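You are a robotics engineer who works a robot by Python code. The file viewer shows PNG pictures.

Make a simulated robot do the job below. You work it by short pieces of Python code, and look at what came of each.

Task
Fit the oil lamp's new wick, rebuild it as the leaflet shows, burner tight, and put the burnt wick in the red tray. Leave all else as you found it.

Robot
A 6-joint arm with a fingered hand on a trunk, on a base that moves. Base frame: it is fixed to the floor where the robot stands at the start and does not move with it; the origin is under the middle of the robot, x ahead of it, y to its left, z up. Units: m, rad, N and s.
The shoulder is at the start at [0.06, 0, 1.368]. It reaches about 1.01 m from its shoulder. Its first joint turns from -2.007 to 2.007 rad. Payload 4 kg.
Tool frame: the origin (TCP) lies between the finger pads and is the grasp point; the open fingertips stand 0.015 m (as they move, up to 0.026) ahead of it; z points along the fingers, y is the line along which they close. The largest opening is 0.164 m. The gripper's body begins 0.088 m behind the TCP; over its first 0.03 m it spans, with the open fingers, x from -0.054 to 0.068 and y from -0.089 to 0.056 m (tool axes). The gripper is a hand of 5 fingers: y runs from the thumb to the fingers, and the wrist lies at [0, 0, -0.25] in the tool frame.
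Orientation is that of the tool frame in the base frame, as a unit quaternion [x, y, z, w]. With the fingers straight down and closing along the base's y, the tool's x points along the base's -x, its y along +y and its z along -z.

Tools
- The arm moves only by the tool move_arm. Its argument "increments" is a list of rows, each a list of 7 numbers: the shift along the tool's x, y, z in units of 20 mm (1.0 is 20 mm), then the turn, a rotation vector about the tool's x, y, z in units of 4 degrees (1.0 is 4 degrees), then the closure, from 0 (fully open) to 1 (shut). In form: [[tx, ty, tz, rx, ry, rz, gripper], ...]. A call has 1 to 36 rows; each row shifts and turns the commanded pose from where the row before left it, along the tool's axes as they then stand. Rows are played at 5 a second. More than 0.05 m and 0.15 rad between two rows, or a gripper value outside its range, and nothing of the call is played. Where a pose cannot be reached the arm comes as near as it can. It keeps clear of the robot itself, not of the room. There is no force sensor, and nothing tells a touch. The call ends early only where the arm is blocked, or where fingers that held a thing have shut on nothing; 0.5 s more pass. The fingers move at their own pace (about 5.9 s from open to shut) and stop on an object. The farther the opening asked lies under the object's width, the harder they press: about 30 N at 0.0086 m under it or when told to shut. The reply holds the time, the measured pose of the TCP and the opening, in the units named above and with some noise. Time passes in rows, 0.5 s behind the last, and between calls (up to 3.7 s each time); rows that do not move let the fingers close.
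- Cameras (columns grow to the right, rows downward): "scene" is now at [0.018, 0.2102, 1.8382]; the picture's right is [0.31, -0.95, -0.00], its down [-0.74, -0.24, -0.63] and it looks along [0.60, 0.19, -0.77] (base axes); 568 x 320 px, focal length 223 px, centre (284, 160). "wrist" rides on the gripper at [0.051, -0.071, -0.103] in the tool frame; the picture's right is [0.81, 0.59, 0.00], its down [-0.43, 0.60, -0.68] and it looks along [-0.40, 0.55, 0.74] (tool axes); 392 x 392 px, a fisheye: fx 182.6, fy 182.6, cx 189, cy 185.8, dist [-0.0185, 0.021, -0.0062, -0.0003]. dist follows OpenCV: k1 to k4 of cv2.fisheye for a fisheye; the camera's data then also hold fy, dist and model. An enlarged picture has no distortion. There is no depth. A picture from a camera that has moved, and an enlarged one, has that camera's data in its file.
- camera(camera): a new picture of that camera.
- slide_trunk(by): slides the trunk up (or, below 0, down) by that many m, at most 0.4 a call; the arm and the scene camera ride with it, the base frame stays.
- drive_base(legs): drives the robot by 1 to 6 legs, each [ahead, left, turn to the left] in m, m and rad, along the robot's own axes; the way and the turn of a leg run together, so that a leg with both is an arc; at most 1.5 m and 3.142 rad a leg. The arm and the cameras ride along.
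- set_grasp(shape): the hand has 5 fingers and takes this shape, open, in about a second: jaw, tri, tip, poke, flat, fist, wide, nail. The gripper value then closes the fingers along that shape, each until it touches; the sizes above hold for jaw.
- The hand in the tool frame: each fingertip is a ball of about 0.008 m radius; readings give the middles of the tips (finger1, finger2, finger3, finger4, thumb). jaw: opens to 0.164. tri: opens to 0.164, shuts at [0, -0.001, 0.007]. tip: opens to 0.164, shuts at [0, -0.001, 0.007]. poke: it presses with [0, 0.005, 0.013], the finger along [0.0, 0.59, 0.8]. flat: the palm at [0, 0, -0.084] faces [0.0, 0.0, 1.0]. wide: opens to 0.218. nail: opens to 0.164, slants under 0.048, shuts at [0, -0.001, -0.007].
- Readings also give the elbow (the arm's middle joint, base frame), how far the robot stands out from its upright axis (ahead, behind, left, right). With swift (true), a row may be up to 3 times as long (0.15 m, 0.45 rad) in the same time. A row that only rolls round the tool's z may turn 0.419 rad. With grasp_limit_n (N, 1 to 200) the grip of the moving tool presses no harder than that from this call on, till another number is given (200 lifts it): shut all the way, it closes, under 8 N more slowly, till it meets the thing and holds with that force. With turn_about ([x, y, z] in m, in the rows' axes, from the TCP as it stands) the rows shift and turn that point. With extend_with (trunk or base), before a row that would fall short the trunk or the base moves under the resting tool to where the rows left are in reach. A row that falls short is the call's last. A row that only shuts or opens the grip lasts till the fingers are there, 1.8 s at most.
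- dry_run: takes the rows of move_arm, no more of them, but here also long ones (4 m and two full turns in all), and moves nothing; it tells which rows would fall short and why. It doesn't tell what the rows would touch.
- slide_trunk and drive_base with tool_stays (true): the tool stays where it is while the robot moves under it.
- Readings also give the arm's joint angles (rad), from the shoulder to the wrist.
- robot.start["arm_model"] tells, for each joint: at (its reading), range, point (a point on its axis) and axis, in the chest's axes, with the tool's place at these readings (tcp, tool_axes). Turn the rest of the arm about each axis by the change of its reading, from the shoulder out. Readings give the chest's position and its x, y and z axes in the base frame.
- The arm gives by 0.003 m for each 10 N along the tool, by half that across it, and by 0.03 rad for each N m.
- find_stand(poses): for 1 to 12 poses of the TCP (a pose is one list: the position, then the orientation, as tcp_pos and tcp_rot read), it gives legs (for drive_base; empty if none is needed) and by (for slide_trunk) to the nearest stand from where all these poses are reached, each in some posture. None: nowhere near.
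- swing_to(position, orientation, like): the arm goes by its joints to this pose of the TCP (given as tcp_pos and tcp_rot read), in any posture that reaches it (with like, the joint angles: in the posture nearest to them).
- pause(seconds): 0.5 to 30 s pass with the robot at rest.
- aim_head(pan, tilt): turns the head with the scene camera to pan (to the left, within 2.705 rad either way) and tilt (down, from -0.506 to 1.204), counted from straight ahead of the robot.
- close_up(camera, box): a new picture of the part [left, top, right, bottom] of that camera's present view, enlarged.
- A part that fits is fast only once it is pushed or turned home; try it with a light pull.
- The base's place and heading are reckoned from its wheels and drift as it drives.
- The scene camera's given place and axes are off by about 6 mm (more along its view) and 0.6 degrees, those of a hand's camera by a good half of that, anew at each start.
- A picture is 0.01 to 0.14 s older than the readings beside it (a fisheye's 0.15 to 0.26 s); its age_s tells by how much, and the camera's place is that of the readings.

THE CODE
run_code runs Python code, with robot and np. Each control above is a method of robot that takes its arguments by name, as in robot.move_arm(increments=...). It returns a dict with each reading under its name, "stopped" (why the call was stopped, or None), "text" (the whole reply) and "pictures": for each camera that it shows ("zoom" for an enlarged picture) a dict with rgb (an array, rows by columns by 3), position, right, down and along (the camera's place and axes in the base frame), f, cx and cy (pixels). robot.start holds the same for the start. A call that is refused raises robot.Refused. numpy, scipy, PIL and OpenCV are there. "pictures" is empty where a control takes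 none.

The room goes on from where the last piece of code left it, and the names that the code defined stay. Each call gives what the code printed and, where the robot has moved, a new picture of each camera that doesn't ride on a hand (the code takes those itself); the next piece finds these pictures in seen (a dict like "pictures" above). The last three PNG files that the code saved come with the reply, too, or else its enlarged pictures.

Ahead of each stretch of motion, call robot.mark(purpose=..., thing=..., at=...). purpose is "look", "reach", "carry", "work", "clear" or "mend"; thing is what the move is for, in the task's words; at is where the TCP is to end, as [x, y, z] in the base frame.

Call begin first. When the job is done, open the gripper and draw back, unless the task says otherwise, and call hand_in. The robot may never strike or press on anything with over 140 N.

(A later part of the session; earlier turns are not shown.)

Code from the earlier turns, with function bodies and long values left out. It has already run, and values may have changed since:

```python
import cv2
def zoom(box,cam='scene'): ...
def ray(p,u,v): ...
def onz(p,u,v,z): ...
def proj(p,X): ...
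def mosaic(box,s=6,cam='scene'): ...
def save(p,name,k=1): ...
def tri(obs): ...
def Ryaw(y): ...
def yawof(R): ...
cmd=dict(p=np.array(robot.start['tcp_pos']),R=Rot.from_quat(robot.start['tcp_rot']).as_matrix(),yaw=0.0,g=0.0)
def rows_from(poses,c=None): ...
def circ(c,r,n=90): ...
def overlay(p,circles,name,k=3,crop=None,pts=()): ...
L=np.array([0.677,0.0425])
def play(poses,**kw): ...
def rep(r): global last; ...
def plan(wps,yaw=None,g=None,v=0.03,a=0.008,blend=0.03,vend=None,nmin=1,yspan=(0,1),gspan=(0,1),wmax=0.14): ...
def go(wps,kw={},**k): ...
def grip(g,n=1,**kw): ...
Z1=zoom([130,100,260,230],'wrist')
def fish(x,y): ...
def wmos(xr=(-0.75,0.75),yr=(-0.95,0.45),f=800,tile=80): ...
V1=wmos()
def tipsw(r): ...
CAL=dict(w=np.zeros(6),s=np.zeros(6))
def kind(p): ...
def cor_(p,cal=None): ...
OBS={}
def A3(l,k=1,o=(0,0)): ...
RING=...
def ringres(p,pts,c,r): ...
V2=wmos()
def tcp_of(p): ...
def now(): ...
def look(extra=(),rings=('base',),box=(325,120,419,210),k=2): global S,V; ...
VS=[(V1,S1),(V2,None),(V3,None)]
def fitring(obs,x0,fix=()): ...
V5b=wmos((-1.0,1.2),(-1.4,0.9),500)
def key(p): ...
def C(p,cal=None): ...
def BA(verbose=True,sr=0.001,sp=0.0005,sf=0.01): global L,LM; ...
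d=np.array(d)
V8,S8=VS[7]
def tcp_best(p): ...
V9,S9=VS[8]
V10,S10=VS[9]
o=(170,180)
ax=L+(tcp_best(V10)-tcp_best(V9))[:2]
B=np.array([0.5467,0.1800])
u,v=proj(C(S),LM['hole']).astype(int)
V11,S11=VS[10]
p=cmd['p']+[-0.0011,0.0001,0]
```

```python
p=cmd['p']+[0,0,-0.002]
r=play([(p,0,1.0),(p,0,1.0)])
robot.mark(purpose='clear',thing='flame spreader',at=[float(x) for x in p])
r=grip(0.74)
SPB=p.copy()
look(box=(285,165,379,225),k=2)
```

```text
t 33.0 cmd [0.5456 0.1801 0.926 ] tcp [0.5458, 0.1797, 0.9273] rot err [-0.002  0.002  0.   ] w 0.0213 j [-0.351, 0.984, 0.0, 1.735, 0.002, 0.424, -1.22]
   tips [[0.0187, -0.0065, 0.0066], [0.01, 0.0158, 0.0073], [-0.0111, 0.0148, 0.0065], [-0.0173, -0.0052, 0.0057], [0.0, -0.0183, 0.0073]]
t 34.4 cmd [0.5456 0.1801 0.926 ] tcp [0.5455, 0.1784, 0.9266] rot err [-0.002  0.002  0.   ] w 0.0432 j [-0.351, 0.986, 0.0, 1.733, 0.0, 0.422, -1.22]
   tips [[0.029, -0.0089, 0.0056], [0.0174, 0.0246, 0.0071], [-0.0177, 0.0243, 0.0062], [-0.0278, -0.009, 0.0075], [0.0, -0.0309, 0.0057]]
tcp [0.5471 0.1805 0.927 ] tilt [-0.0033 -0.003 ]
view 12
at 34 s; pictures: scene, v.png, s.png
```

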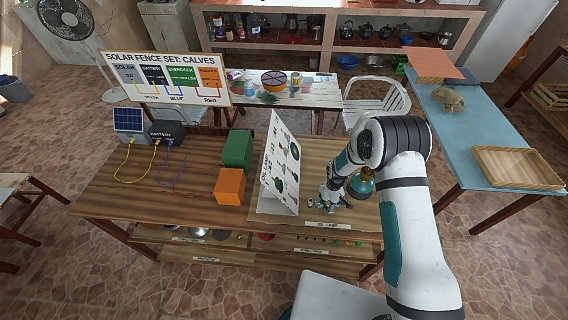

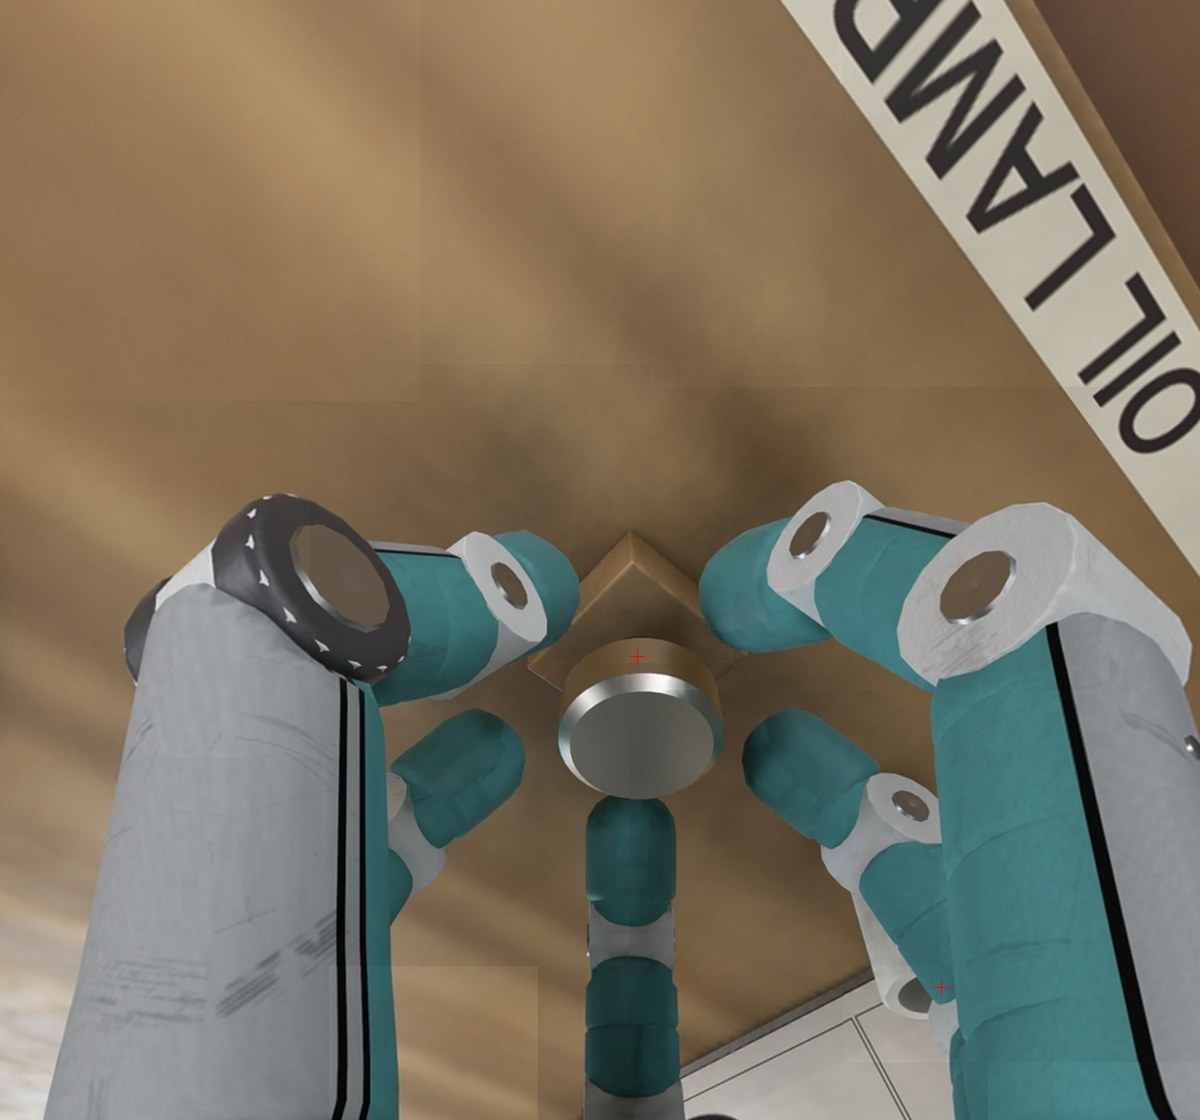

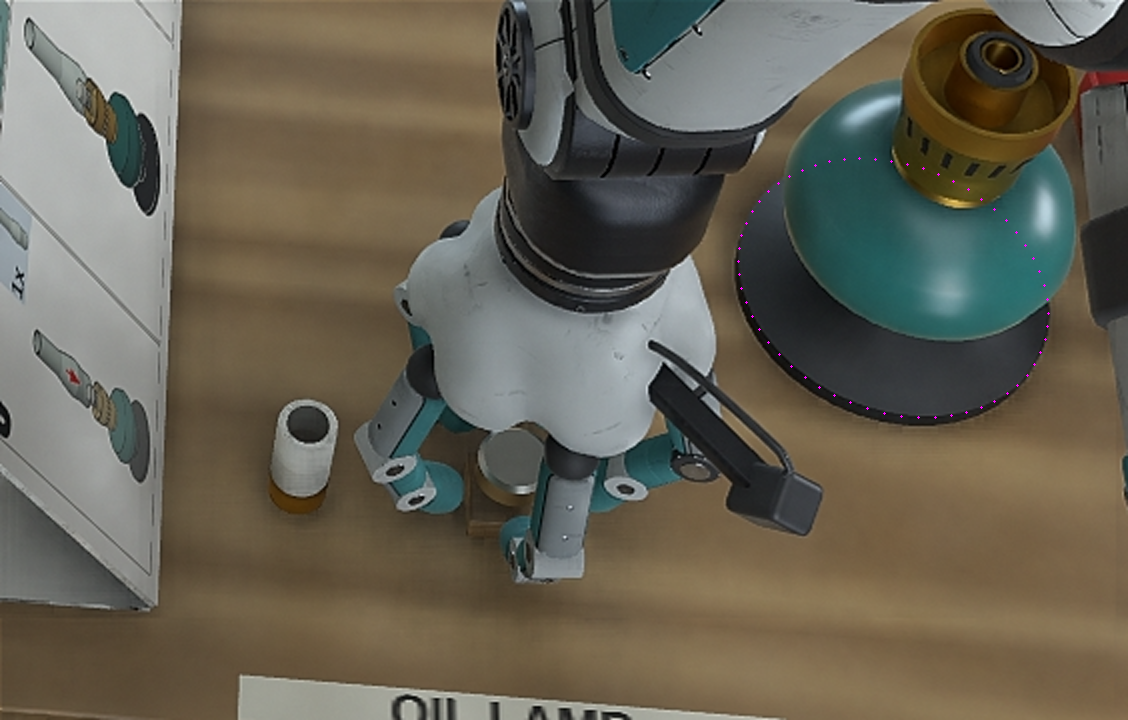

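```python
V13,S13=VS[12]
cmd['p']=cmd['p']+[0.0006,-0.0004,0.0003];SPB=cmd['p'].copy()
ps=plan([[*SPB[:2],1.06],[0.63,0.103,1.125],[*L,1.115],[*L,1.085]],yaw=-4.2,g=0.5,yspan=(0.07,1),gspan=(0.15,0.7),wmax=0.148,a=0.012,blend=[0.05,0.04,0.02])
print(len(ps));print(robot.dry_run(increments=rows_from([(q,Ryaw(y),g) for q,y,g in ps]))['text'])
robot.mark(purpose='reach',thing='burner',at=[float(L[0]),float(L[1]),1.043])
r=play(ps)
look(rings=('base','gal','galin','tube'))
```

```text
33
every row is in reach
fingertips at the last pose, as now bent (base frame): [[0.713, 0.027, 1.079], [0.678, 0.022, 1.078], [0.661, 0.051, 1.078], [0.685, 0.077, 1.078], [0.717, 0.063, 1.079]]
t 41.6 cmd [0.6894 0.0484 1.085 ] tcp [0.6903, 0.0484, 1.0846] rot err [0.     0.     0.0023] w 0.0806 j [-0.073, 0.871, 0.0, 1.4, 0.0, 0.869, 2.7]
   tips [[0.0466, -0.0156, 0.007], [0.0297, 0.0389, 0.0076], [-0.0282, 0.0389, 0.0067], [-0.046, -0.0154, 0.0066], [0.0004, -0.0488, 0.0067]]
tcp [0.6899 0.0463 1.0845] tilt [-0.0004 -0.002 ]
view 13
at 42 s; pictures: scene, v.png, s.png
```

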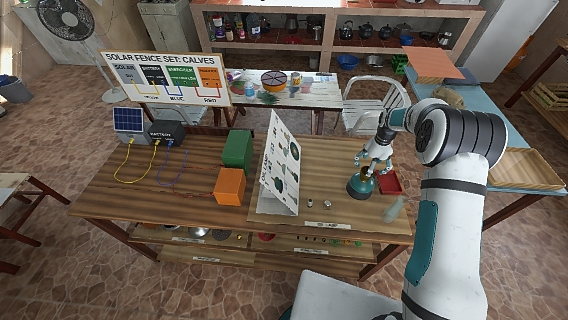

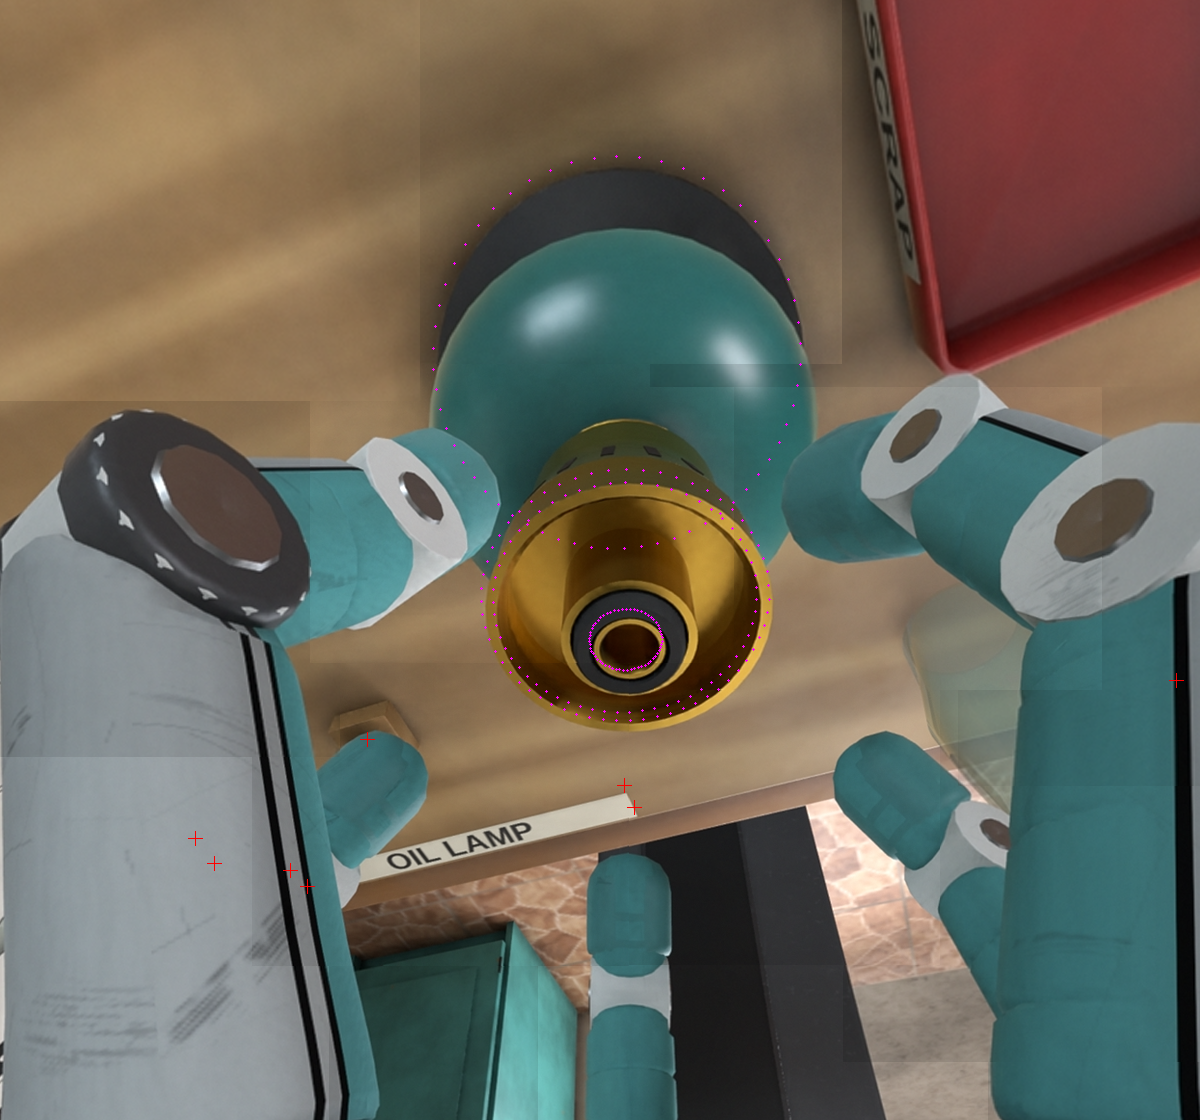

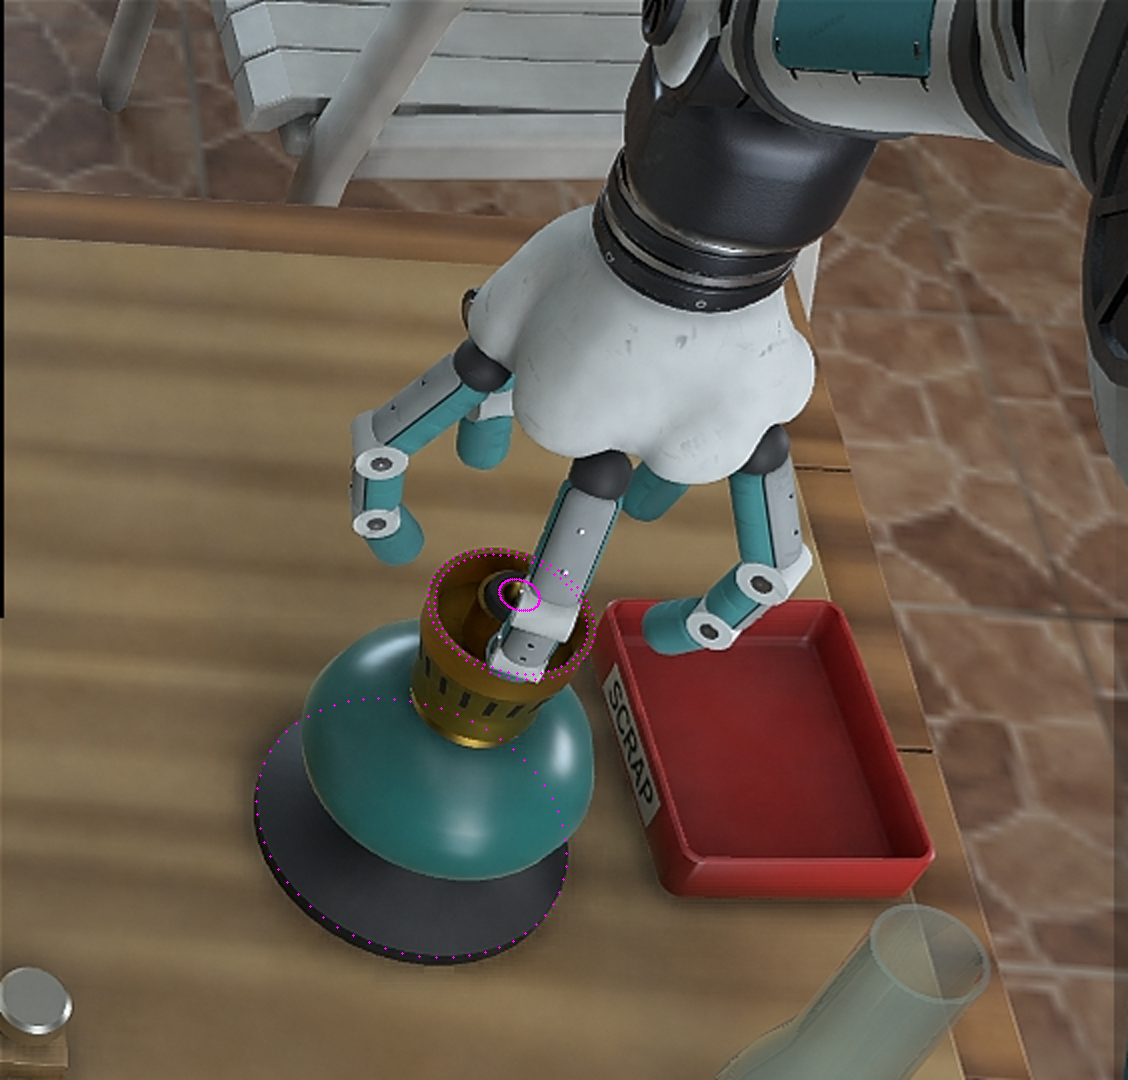

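```python
V14,S14=VS[13]
# commanded poses in the present frame
REB=[(4.3,np.array([-0.0007,0.002,0.0028])),(6.1,tcp_of(V2)[0]-V2['cmd']['p']),(17.7,d.mean(0)),(21.6,np.array([0.6879,0.0489,1.0991])-V8['cmd']['p']),(27.2,np.array([0.6895,0.0482,1.121])-V10['cmd']['p']),(34.5,np.array([0.0006,-0.0004,0.0003]))]
def cnow(c,t):return c['p']+sum([dd for tt,dd in REB if tt>t],np.zeros(3))
def rebase(dd):
    dd=np.array(dd,float);REB.append((last['time']+0.01,dd));cmd['p']=cmd['p']+dd
for v,_ in VS:
    c=cnow(v['cmd'],v['read']['time']);print(v['read']['time'],np.round(1000*(np.array(v['read']['tcp_pos'])-c),1),np.round(1000*(tcp_of(v)[0]-c),1),np.round(1000*(tcp_best(v)-c),1))
RING['gal'][2]+=[(V14,A3([(486,610),(630,483),(773,608),(630,731)]),1)]
RING['galin'][2]+=[(V14,A3([(498,610),(630,496),(761,608),(630,722)]),1)]
RING['tube'][2]+=[(V14,A3([(593,648),(629,618),(666,648),(629,679)]),1)]
RING['base'][2]+=[(V14,A3([(620,169)]),1.5)]
OBS['lab1']+=[(V14,636,816,1.5)];OBS['lab2']+=[(V14,626,793,1.5)]
s=BA(False,sp=0.0007);print(tcp_best(V14))
```

```text
4.2 [0.9 0.7 1.9] [-0.4  1.5  2. ] [-0.   1.7  1.8]
6.0 [ 0.5 -0.5  0.3] [-1.1 -0.8 -0.4] [-0.8 -0.7 -0.6]
7.9 [-0.2 -0.2 -1. ] [-0.1 -1.   0.1] [-0.  -0.8  0.1]
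9.8 [ 1.2 -1.6  1.3] [ 1.  -0.3  0.2] [ 0.6 -0.3  0.1]
14.6 [ 0.2 -1.1 -0. ] [ 1.1  0.5 -1. ] [ 0.6 -0.3 -0.4]
15.9 [0.9 0.2 0.8] [0.6 0.5 0.7] [0.6 0.5 0.7]
17.6 [ 0.  -0.3 -0. ] [0.7 1.3 0.1] [0.7 1.3 0.1]
21.5 [-2.1 -1.5 -0.1] [-0.8  0.1 -1.2] [-0.7  0.6 -0.6]
24.8 [-0.6 -1.6 -0.5] [ 0.8  0.5 -0.2] [-1.3  0.2 -1. ]
27.1 [ 0.5 -0.4  0.3] [-1.   0.6 -0.5] [-0.6  0.4 -0.3]
30.5 [ 1.  -0.9 -1. ] [ 1.  -0.4 -0.9] [ 1.  -0.4 -0.9]
32.1 [0.7 0.1 0.6] [1.  0.  0.2] [1.  0.  0.2]
34.4 [-0.7 -1.3  0.3] [0.9 0.8 0.7] [0.9 0.8 0.7]
41.6 [ 0.9  0.  -0.4] [ 0.6 -2.1 -0.5] [ 0.6 -2.1 -0.5]
cost 56.96760745077766 max 4.7360929589493646 
w [ 0.0072 -0.0061  0.0005 -0.0057 -0.0013  0.0002] [0.0016 0.0019 0.0023 0.0004 0.0004 0.0009] 
s [-0.0039 -0.0059  0.0026 -0.0016 -0.0035  0.003 ] 
L [0.6887 0.0477] [0.0005 0.0004] f [0.0001 0.0021] [0.0037 0.0067]
chim [1.1987 0.0185] [0.0008 0.0001]
base [0.899  0.0619] [0.0016 0.0004]
spr [1.0716 0.014 ] [0.0009 0.0001]
sprtop [1.0736 0.0119] [0.0009 0.0001]
gal [1.0435 0.0296] [0.0009 0.0001]
galin [1.0434 0.0271] [0.0009 0.0001]
tube [1.0538 0.0072] [0.0009 0.0001]
lab2 [0.491  0.0642 0.8928] [0.0009 0.0008 0.0014]
hole [0.5461 0.1795 0.9038] [0.0009 0.0009 0.0015]
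wicktop [0.5282 0.2575 0.942 ] [0.0011 0.0011 0.0015]
[0.691  0.0464 1.0841]
at 42 s; pictures: none, as the robot has not moved
```

```python
rebase([0.0003,-0.0003,0])
import inspect
ALLV=[v for v,_ in VS]+[V5b,Z1]
Z1['cmd']=V1['cmd'];Z1['read']=V1['read']
def steady(v,w=0.75):
    if 'pos0' in v:return
    v['pos0']=np.array(v['position']);c=cnow(v['cmd'],v['read']['time'])
    t=tcp_of(v)[0];best=w*c+(1-w)/2*(t+np.array(v['read']['tcp_pos']))
    v['position']=v['pos0']+best-t
for v in ALLV:steady(v,0.75 if v['read']['time']>5 else 0.4)
CAL['d']={}
s=BA(False,sp=0.00035,sr=0.0012,sf=0.003);print(tcp_best(V14),cmd['p'])
for v,_ in VS:print(np.round(1000*(tcp_best(v)-cnow(v['cmd'],v['read']['time'])),1),end='')
```

```text
cost 61.45876764328834 max 4.782323754435403 
w [ 0.0067 -0.0078  0.0012 -0.0042 -0.0008 -0.0002] [0.0015 0.0017 0.0021 0.0003 0.0004 0.0008] 
s [-0.0038 -0.0062  0.0043 -0.0017 -0.0046  0.0042] 
L [0.6883 0.048 ] [0.0003 0.0003] f [-0.0006  0.0002] [0.0023 0.0028]
chim [1.1999 0.0185] [0.0007 0.0001]
base [0.9001 0.0618] [0.0015 0.0004]
spr [1.0731 0.014 ] [0.0007 0.0001]
sprtop [1.0751 0.0119] [0.0007 0.0001]
gal [1.0451 0.0295] [0.0008 0.0001]
galin [1.0449 0.0271] [0.0007 0.0001]
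tube [1.0553 0.0072] [0.0007 0.0001]
lab2 [0.491  0.0649 0.8938] [0.0007 0.0007 0.0012]
hole [0.5462 0.1801 0.905 ] [0.0007 0.0007 0.0013]
wicktop [0.5284 0.2581 0.943 ] [0.0009 0.0009 0.0013]
[0.6905 0.0479 1.0844] [0.6897 0.0481 1.085 ]
[0.2 1.7 1.5][-0.5 -0.5 -0.5][-0.  -0.2 -0.1][ 0.6 -0.3  0.2][ 0.1 -0.2  0.2][0.1 0.2 0.2][0.  0.2 0. ][-0.6  0.4  0. ][-1.2 -0.1 -0.4][-0.5  0.1 -0. ][ 0.2 -0.1 -0.2][0.1 0.1 0.1][-0.   0.   0.1][ 0.8 -0.2 -0.6]
at 42 s; pictures: none, as the robot has not moved
```

```python
_w=wmos
def wmos(*a,**k):
    v=_w(*a,**k);v['raw']=tcp_of(v)[0]
    c=v['cmd']['p'];m=(v['raw']+np.array(v['read']['tcp_pos']))/2
    print('meas-cmd mm',np.round(1000*(m-c),1))
    steady(v,0.7 if np.abs(m-c).max()<0.0018 else 0.0);return v
rebase([0.0003,0,-0.0002])
r=go([[*L,1.07],[*L,1.0445]],g=0.55,v=0.012,a=0.004)
r=grip(1.0,2,grasp_limit_n=30)
look(rings=('base','gal','galin','tube'))
```

```text
t 43.0 cmd [0.6883 0.048  1.0445] tcp [0.6904, 0.0477, 1.044] rot err [0.    0.    0.004] w 0.0743 j [-0.073, 0.941, 0.0, 1.388, 0.0, 0.813, 2.7]
   tips [[0.0431, -0.0135, 0.0069], [0.0273, 0.0359, 0.0073], [-0.0259, 0.0356, 0.0072], [-0.0438, -0.0137, 0.0071], [-0.0004, -0.0451, 0.0067]]
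t 45.4 cmd [0.6883 0.048  1.0445] tcp [0.6904, 0.0479, 1.0437] rot err [0.001  0.0017 0.0023] w 0.052 j [-0.073, 0.939, 0.0, 1.388, 0.002, 0.813, 2.7]
   tips [[0.0317, -0.0092, 0.006], [0.0196, 0.0267, 0.0066], [-0.0197, 0.0285, 0.0055], [-0.0313, -0.0101, 0.0059], [-0.0001, -0.0316, 0.0057]]
meas-cmd mm [ 1.7  0.2 -1.2]
tcp [0.6889 0.0481 1.0441] tilt [-0.0024  0.0004]
view 14
at 45 s; pictures: scene, v.png, s.png
```

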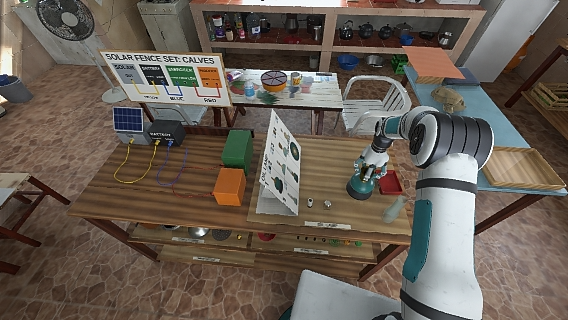

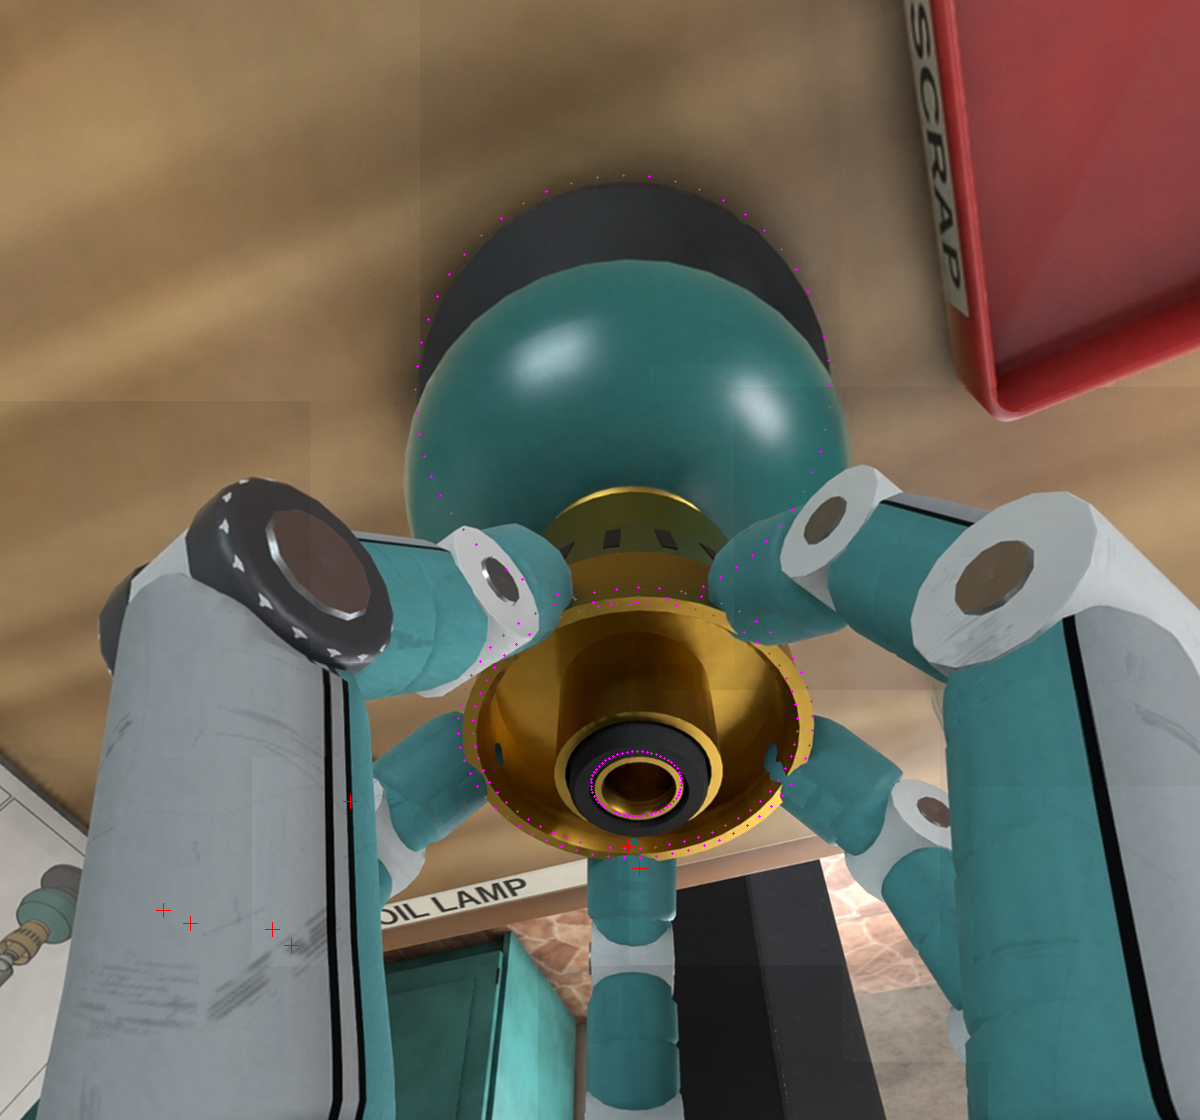

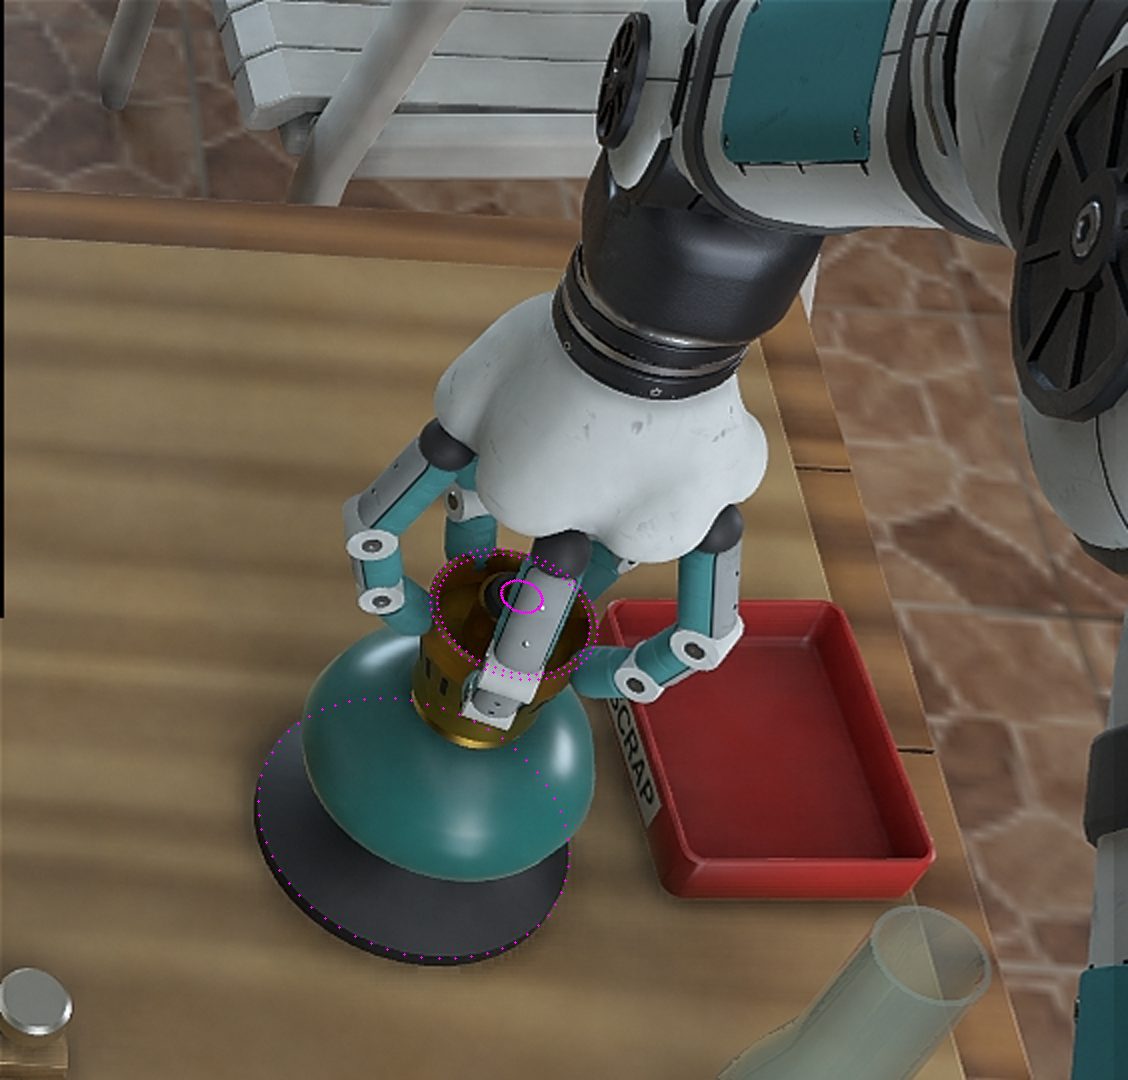

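```python
V15,S15=VS[14]
def wz(x,y,s=66):
    a,b=fish(x,y);z=zoom([float(a-s/2),float(b-s/2),float(a+s/2),float(b+s/2)],'wrist');return z
def two():return np.hstack([wz(0.048,0.0,56)['rgb'],wz(0.03,-0.56,72)['rgb']])
A0=two()
robot.mark(purpose='work',thing='burner',at=[float(L[0]),float(L[1]),1.046])
rebase([0.001,0,-0.0005])
BUG=np.array([*L,cmd['p'][2]])
r=play([(BUG+[0,0,0.0003*(i+1)/7],-4.2+y,1.0) for i,y in enumerate(np.cumsum([.04,.08,.12,.14,.14,.12,.06]))])
A1=two()
look(rings=('base','gal','galin','tube'))
save(np.vstack([A0,A1]),'a.png',2)
```

```text
t 47.3 cmd [0.6883 0.048  1.0443] tcp [0.6844, 0.0496, 1.0436] rot err [-0.0029  0.0066 -0.0034] w 0.0519 j [-0.077, 0.934, 0.0, 1.401, -0.002, 0.812, 2.011]
   tips [[0.0304, -0.0099, 0.0061], [0.0196, 0.0267, 0.0066], [-0.0197, 0.0285, 0.0055], [-0.0323, -0.0105, 0.006], [-0.0001, -0.0316, 0.0057]]
meas-cmd mm [-3.8  1.9 -0. ]
tcp [0.6846 0.0499 1.0443] tilt [-0.0042 -0.0015]
view 15
at 47 s; pictures: scene, v.png, s.png, a.png
```

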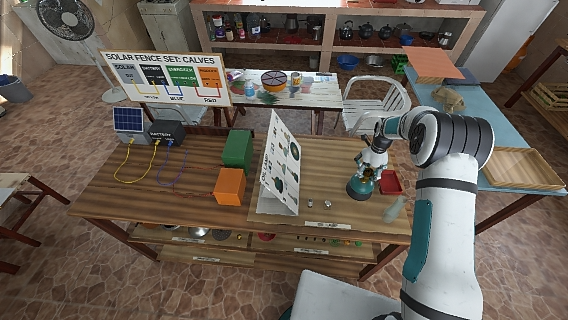

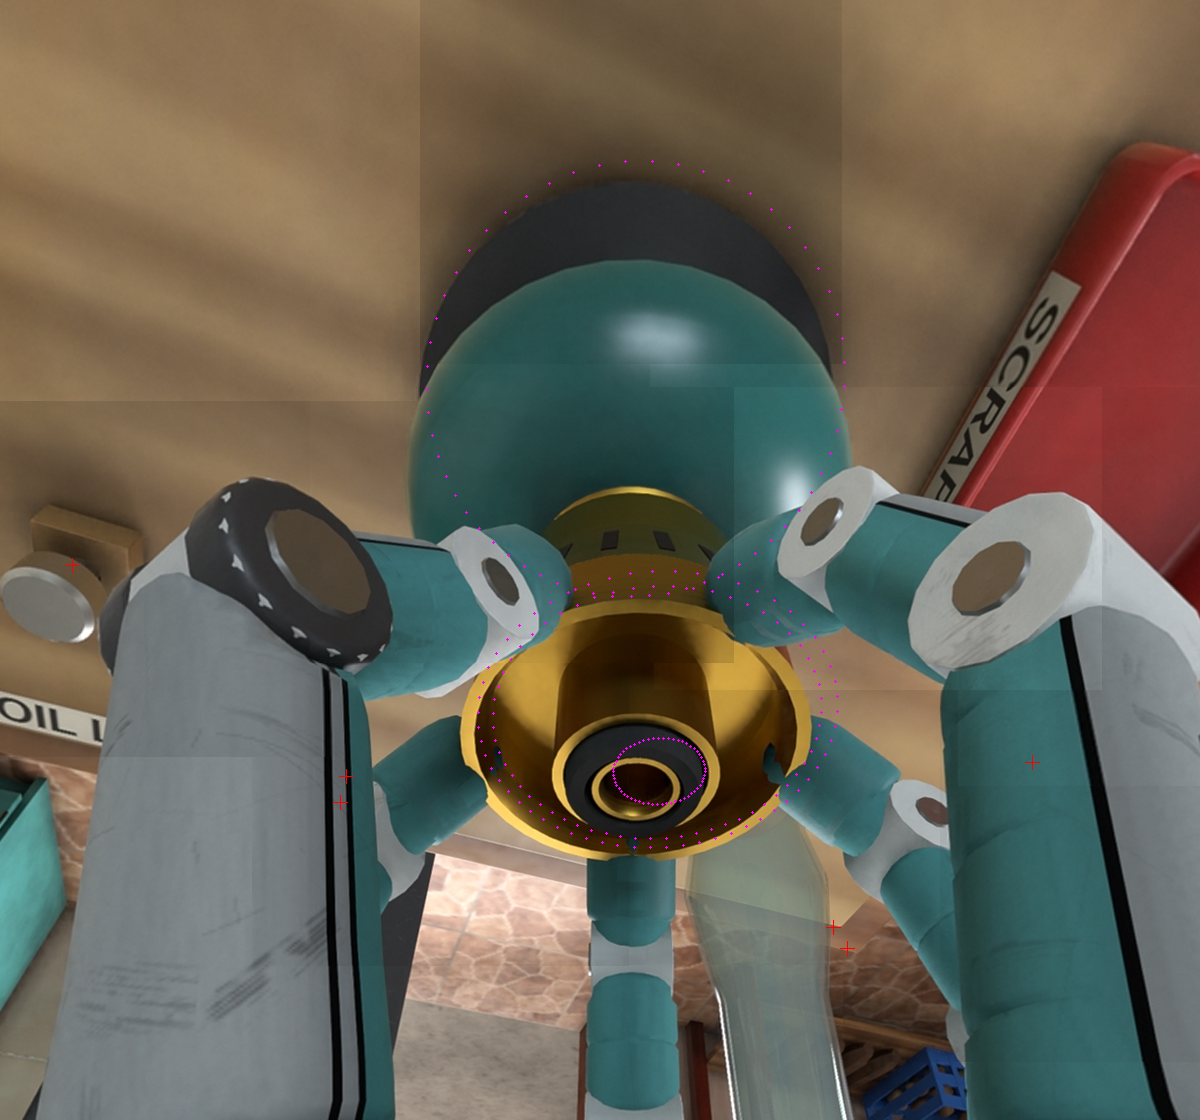

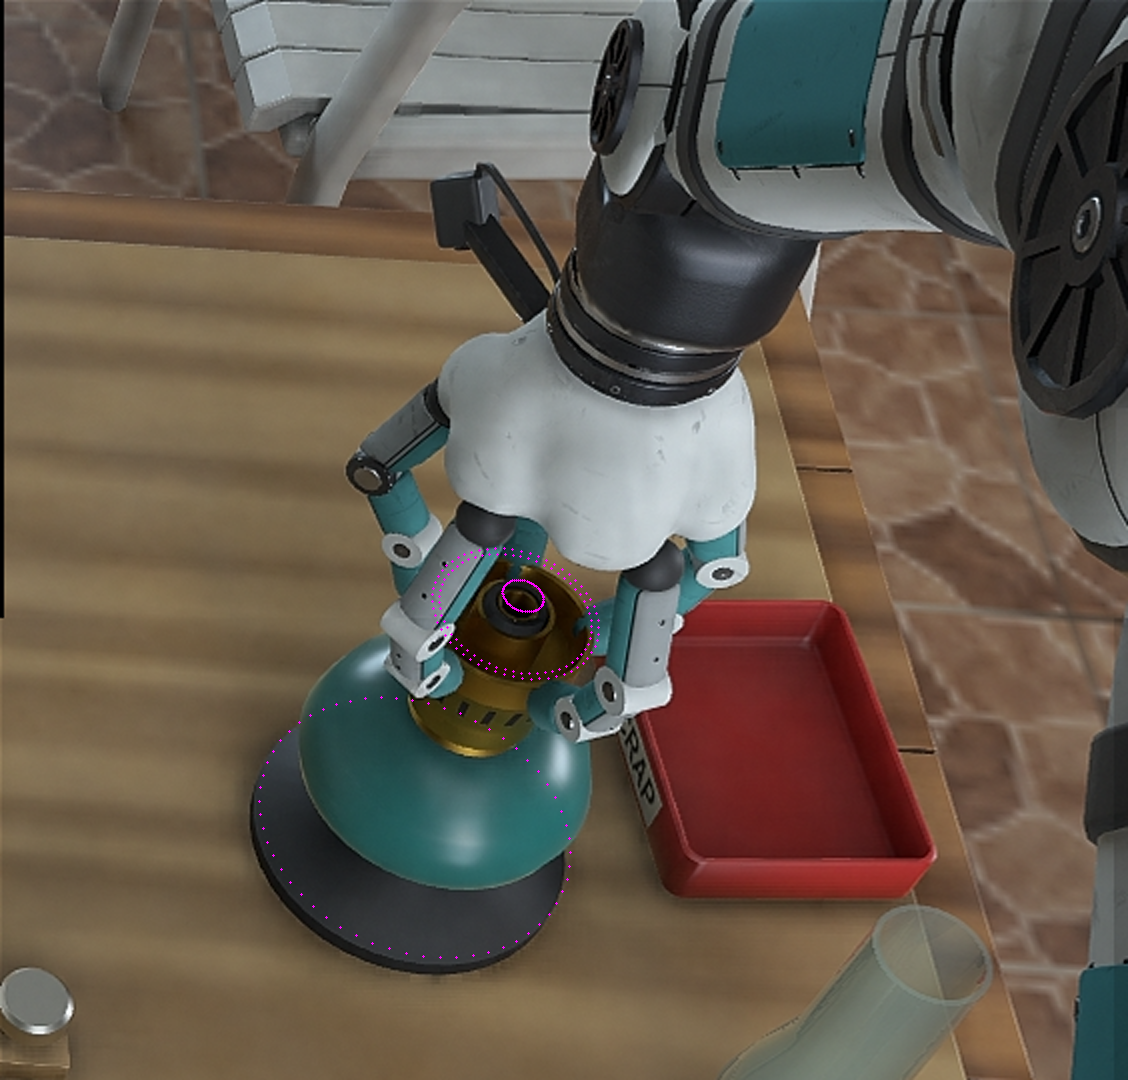

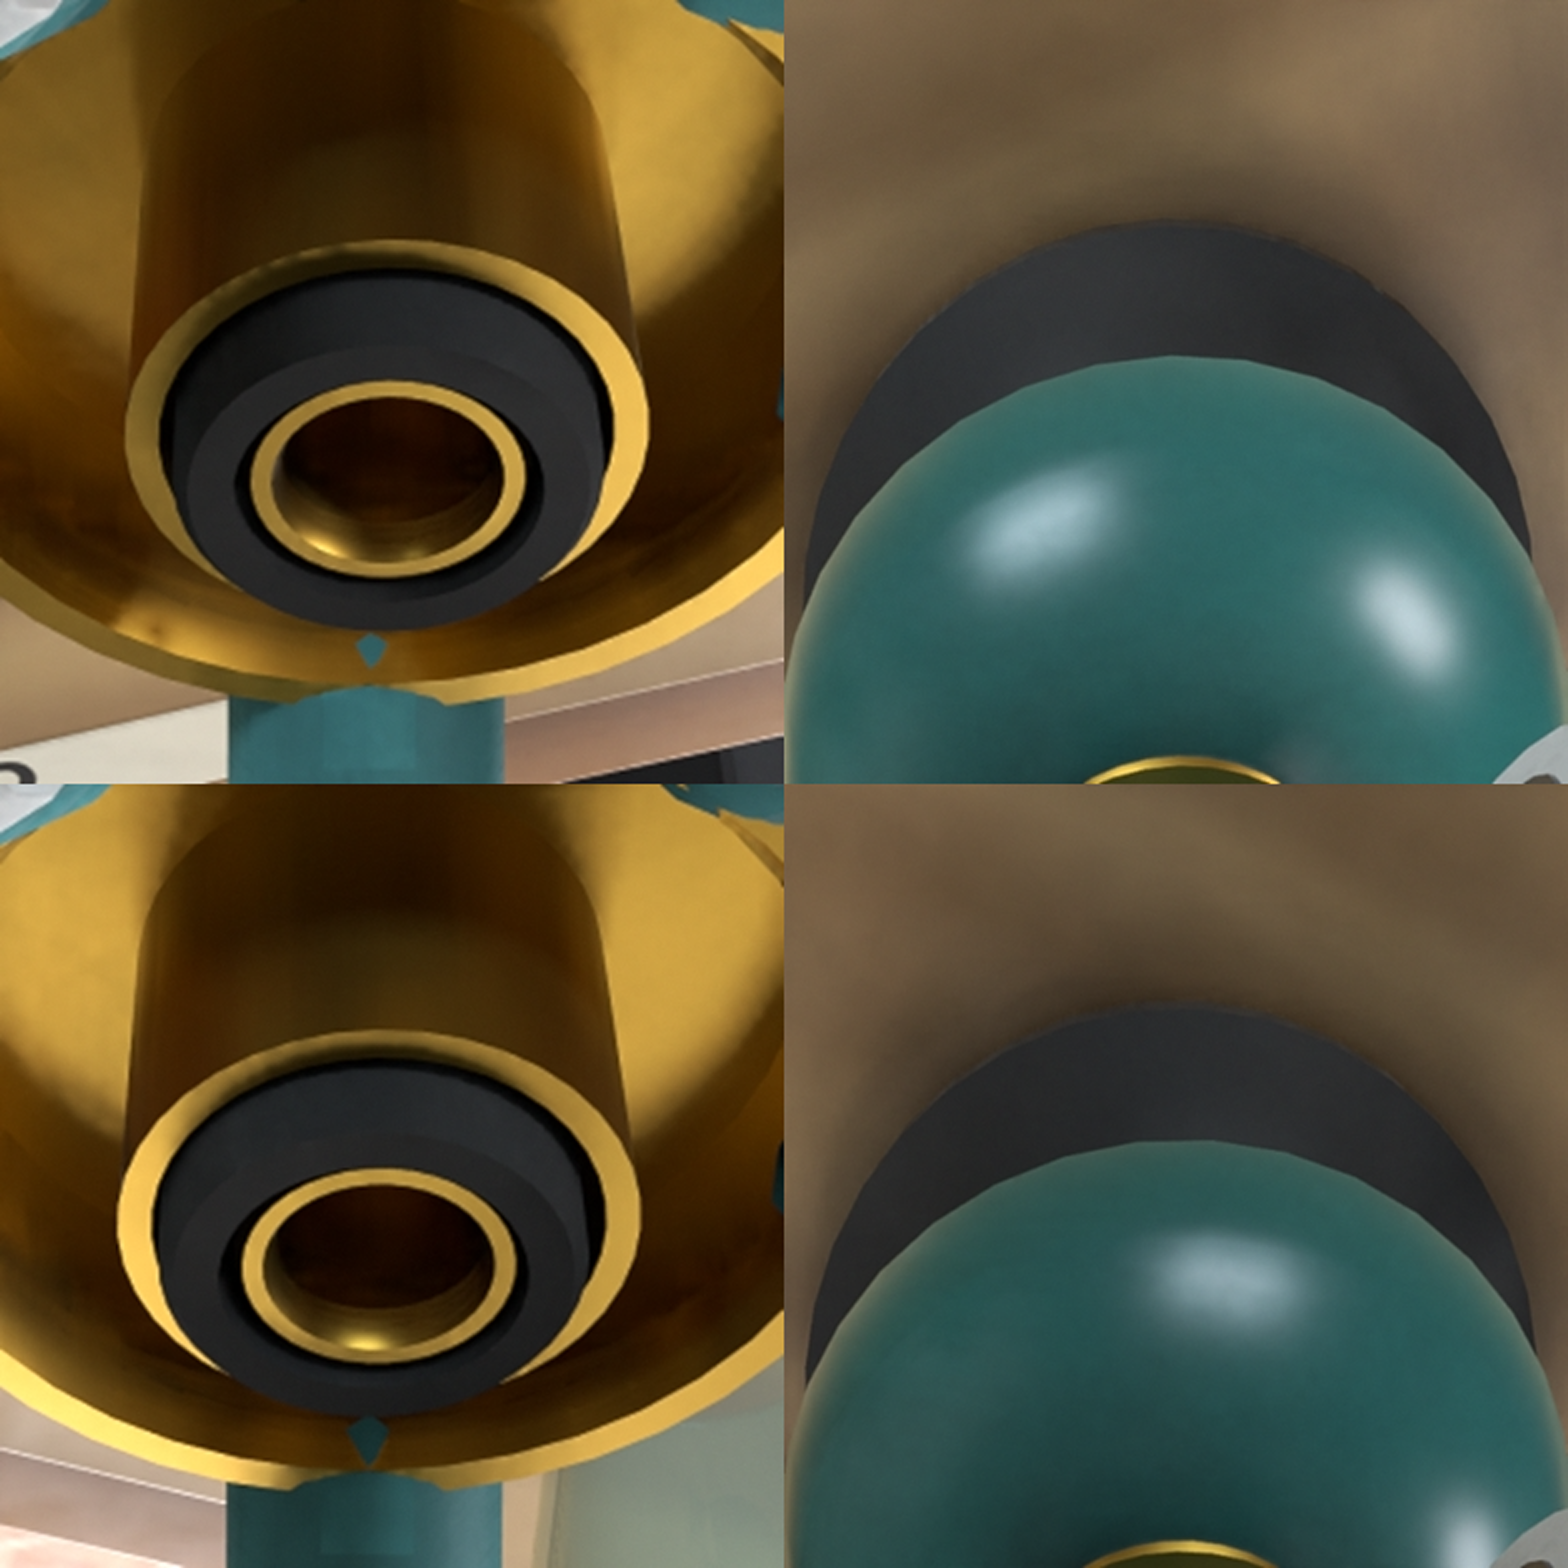

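```python
V16,S16=VS[15]
def edgefit(p,x0,fix=(),arc=None,win=6,pol=0,n=120,show=None,it=3,ch=None):
    """fit a level ring to image edges in one view"""
    q=C(p);g=cv2.GaussianBlur(p['rgb'].astype(np.float32),(0,0),0.8)
    x=np.array(x0,float)
    az=np.arctan2(*(q['position'][:2]-x[:2])[::-1])
    a=az+np.radians(np.concatenate([np.linspace(u,v,n//len(arc)) for u,v in arc]) if arc else np.linspace(0,360,n,endpoint=False))
    for _ in range(it):
        dirs=np.stack([np.cos(a),np.sin(a),0*a],1)
        u=proj(q,x[:3]+x[3]*dirs);nn=proj(q,x[:3]+(x[3]+1e-4)*dirs)-u;nn/=np.linalg.norm(nn,axis=1)[:,None]
        t=np.arange(-win,win+0.01,0.25);P=u[:,None]+t[None,:,None]*nn[:,None]-0.5
        sm=cv2.remap(g,P[...,0].astype(np.float32),P[...,1].astype(np.float32),cv2.INTER_CUBIC)
        dd=np.gradient(sm,axis=1);m=np.linalg.norm(dd,axis=2) if pol==0 else pol*(dd@np.array(ch or [1,1,1.]))
        pts=u+t[m.argmax(1)][:,None]*nn
        x,e=fitring([(p,pts)],x,fix)
    return x,e,pts
for nm,S_ in(('S10',S10),('S14',S14),('S15',S15),('S16',S16)):
    print(nm,edgefit(S_,[L[0]-(0.004 if nm=='S16' else 0),L[1]+(0.001 if nm=='S16' else 0),0.894,0.0618],fix=(2,3),arc=[(-90,90)],win=5,pol=1)[:2])
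def facet(V_,c):
    x,e,pts=edgefit(V_,[*c,0.955,0.056],fix=(2,),arc=[(-50,50)],win=12,pol=-1,n=400,ch=[-1,1,0.],it=4)
    q=C(V_);X=np.array([onz(q,u,v,x[2]) for u,v in pts]);a=np.arctan2(X[:,1]-x[1],X[:,0]-x[0]);rr=np.hypot(X[:,1]-x[1],X[:,0]-x[0])-x[3]
    rr=np.clip(rr,-0.0004,0.0004)
    out={n:np.mean(rr*np.exp(1j*n*a)) for n in(24,28,32,36,40,48)}
    n=max(out,key=lambda k:abs(out[k]));return x,e,n,abs(out[n]),np.angle(out[n])/n
print(facet(V10,L));print(facet(V14,L));print(facet(V15,L));print(facet(V16,L+[-0.004,0.0017]))
```

```text
S10 (array([0.6885, 0.048 , 0.894 , 0.0618]), 0.22)
S14 (array([0.6881, 0.0486, 0.894 , 0.0618]), 0.21)
S15 (array([0.6882, 0.0486, 0.894 , 0.0618]), 0.44)
S16 (array([0.6834, 0.0501, 0.894 , 0.0618]), 0.22)
(array([0.6884, 0.0485, 0.955 , 0.0556]), 0.54, 40, np.float64(4.1809585249948926e-05), np.float64(0.061672776151431664))
(array([0.6878, 0.0478, 0.955 , 0.0557]), 0.53, 40, np.float64(3.594669467612188e-05), np.float64(0.06014740583673509))
(array([0.6863, 0.0478, 0.955 , 0.0557]), 0.56, 40, np.float64(3.583996411822969e-05), np.float64(0.06304575253418232))
(array([0.6826, 0.048 , 0.955 , 0.0556]), 0.72, 40, np.float64(2.8490911700989246e-05), np.float64(0.05070087836253965))
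at 47 s; pictures: none, as the robot has not moved
```

```python
L0=L.copy();L=np.array([0.6837,0.0497])
def screw(dy,pitch=0.004,w=0.145,xy=None,dz=0.0,g=1.0,**kw):
    n=1
    while True:
        k=np.arange(1,n+1);vel=np.minimum(np.minimum(k,n+1-k)*w/2,w)
        if vel.sum()>=abs(dy):break
        n+=1
    u=np.cumsum(vel)/vel.sum();p0=cmd['p'].copy();y0=cmd['yaw'];ps=[]
    for i,x in enumerate(u):
        p=p0.copy();b=min(1,(i+1)/2)
        if xy is not None:p[:2]+=b*(np.array(xy)-p0[:2])
        p[2]+=x*dy*pitch/2/np.pi+b*dz;ps.append((p,float(y0+x*dy),g))
    return play(ps,**kw)
r=screw(1.8,xy=L)
A2=two()
look(rings=('base','gal','galin','tube'))
save(np.vstack([A1,A2]),'a.png',2)
def lampxy(S_):return edgefit(S_,[*L,0.894,0.0618],fix=(2,3),arc=[(-90,90)],win=5,pol=1)[:2]
print(lampxy(S),facet(V,L))
```

```text
t 50.4 cmd [0.6837 0.0497 1.0454] tcp [0.681, 0.0494, 1.0451] rot err [-0.003  -0.0026  0.0004] w 0.0519 j [-0.079, 0.918, 0.0, 1.429, -0.003, 0.789, 0.213]
   tips [[0.0304, -0.0094, 0.0057], [0.0193, 0.0282, 0.0065], [-0.0204, 0.0278, 0.0063], [-0.0323, -0.0105, 0.006], [-0.0001, -0.0316, 0.0057]]
meas-cmd mm [-2.7  0.5 -0.9]
tcp [0.681  0.0502 1.0445] tilt [ 0.0035 -0.0035]
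view 16
(array([0.6828, 0.0501, 0.894 , 0.0618]), 0.23) (array([0.681 , 0.0496, 0.955 , 0.0532]), 2.07, 40, np.float64(2.3509093532236635e-05), np.float64(0.060325940189351335))
at 50 s; pictures: scene, v.png, s.png, a.png
```

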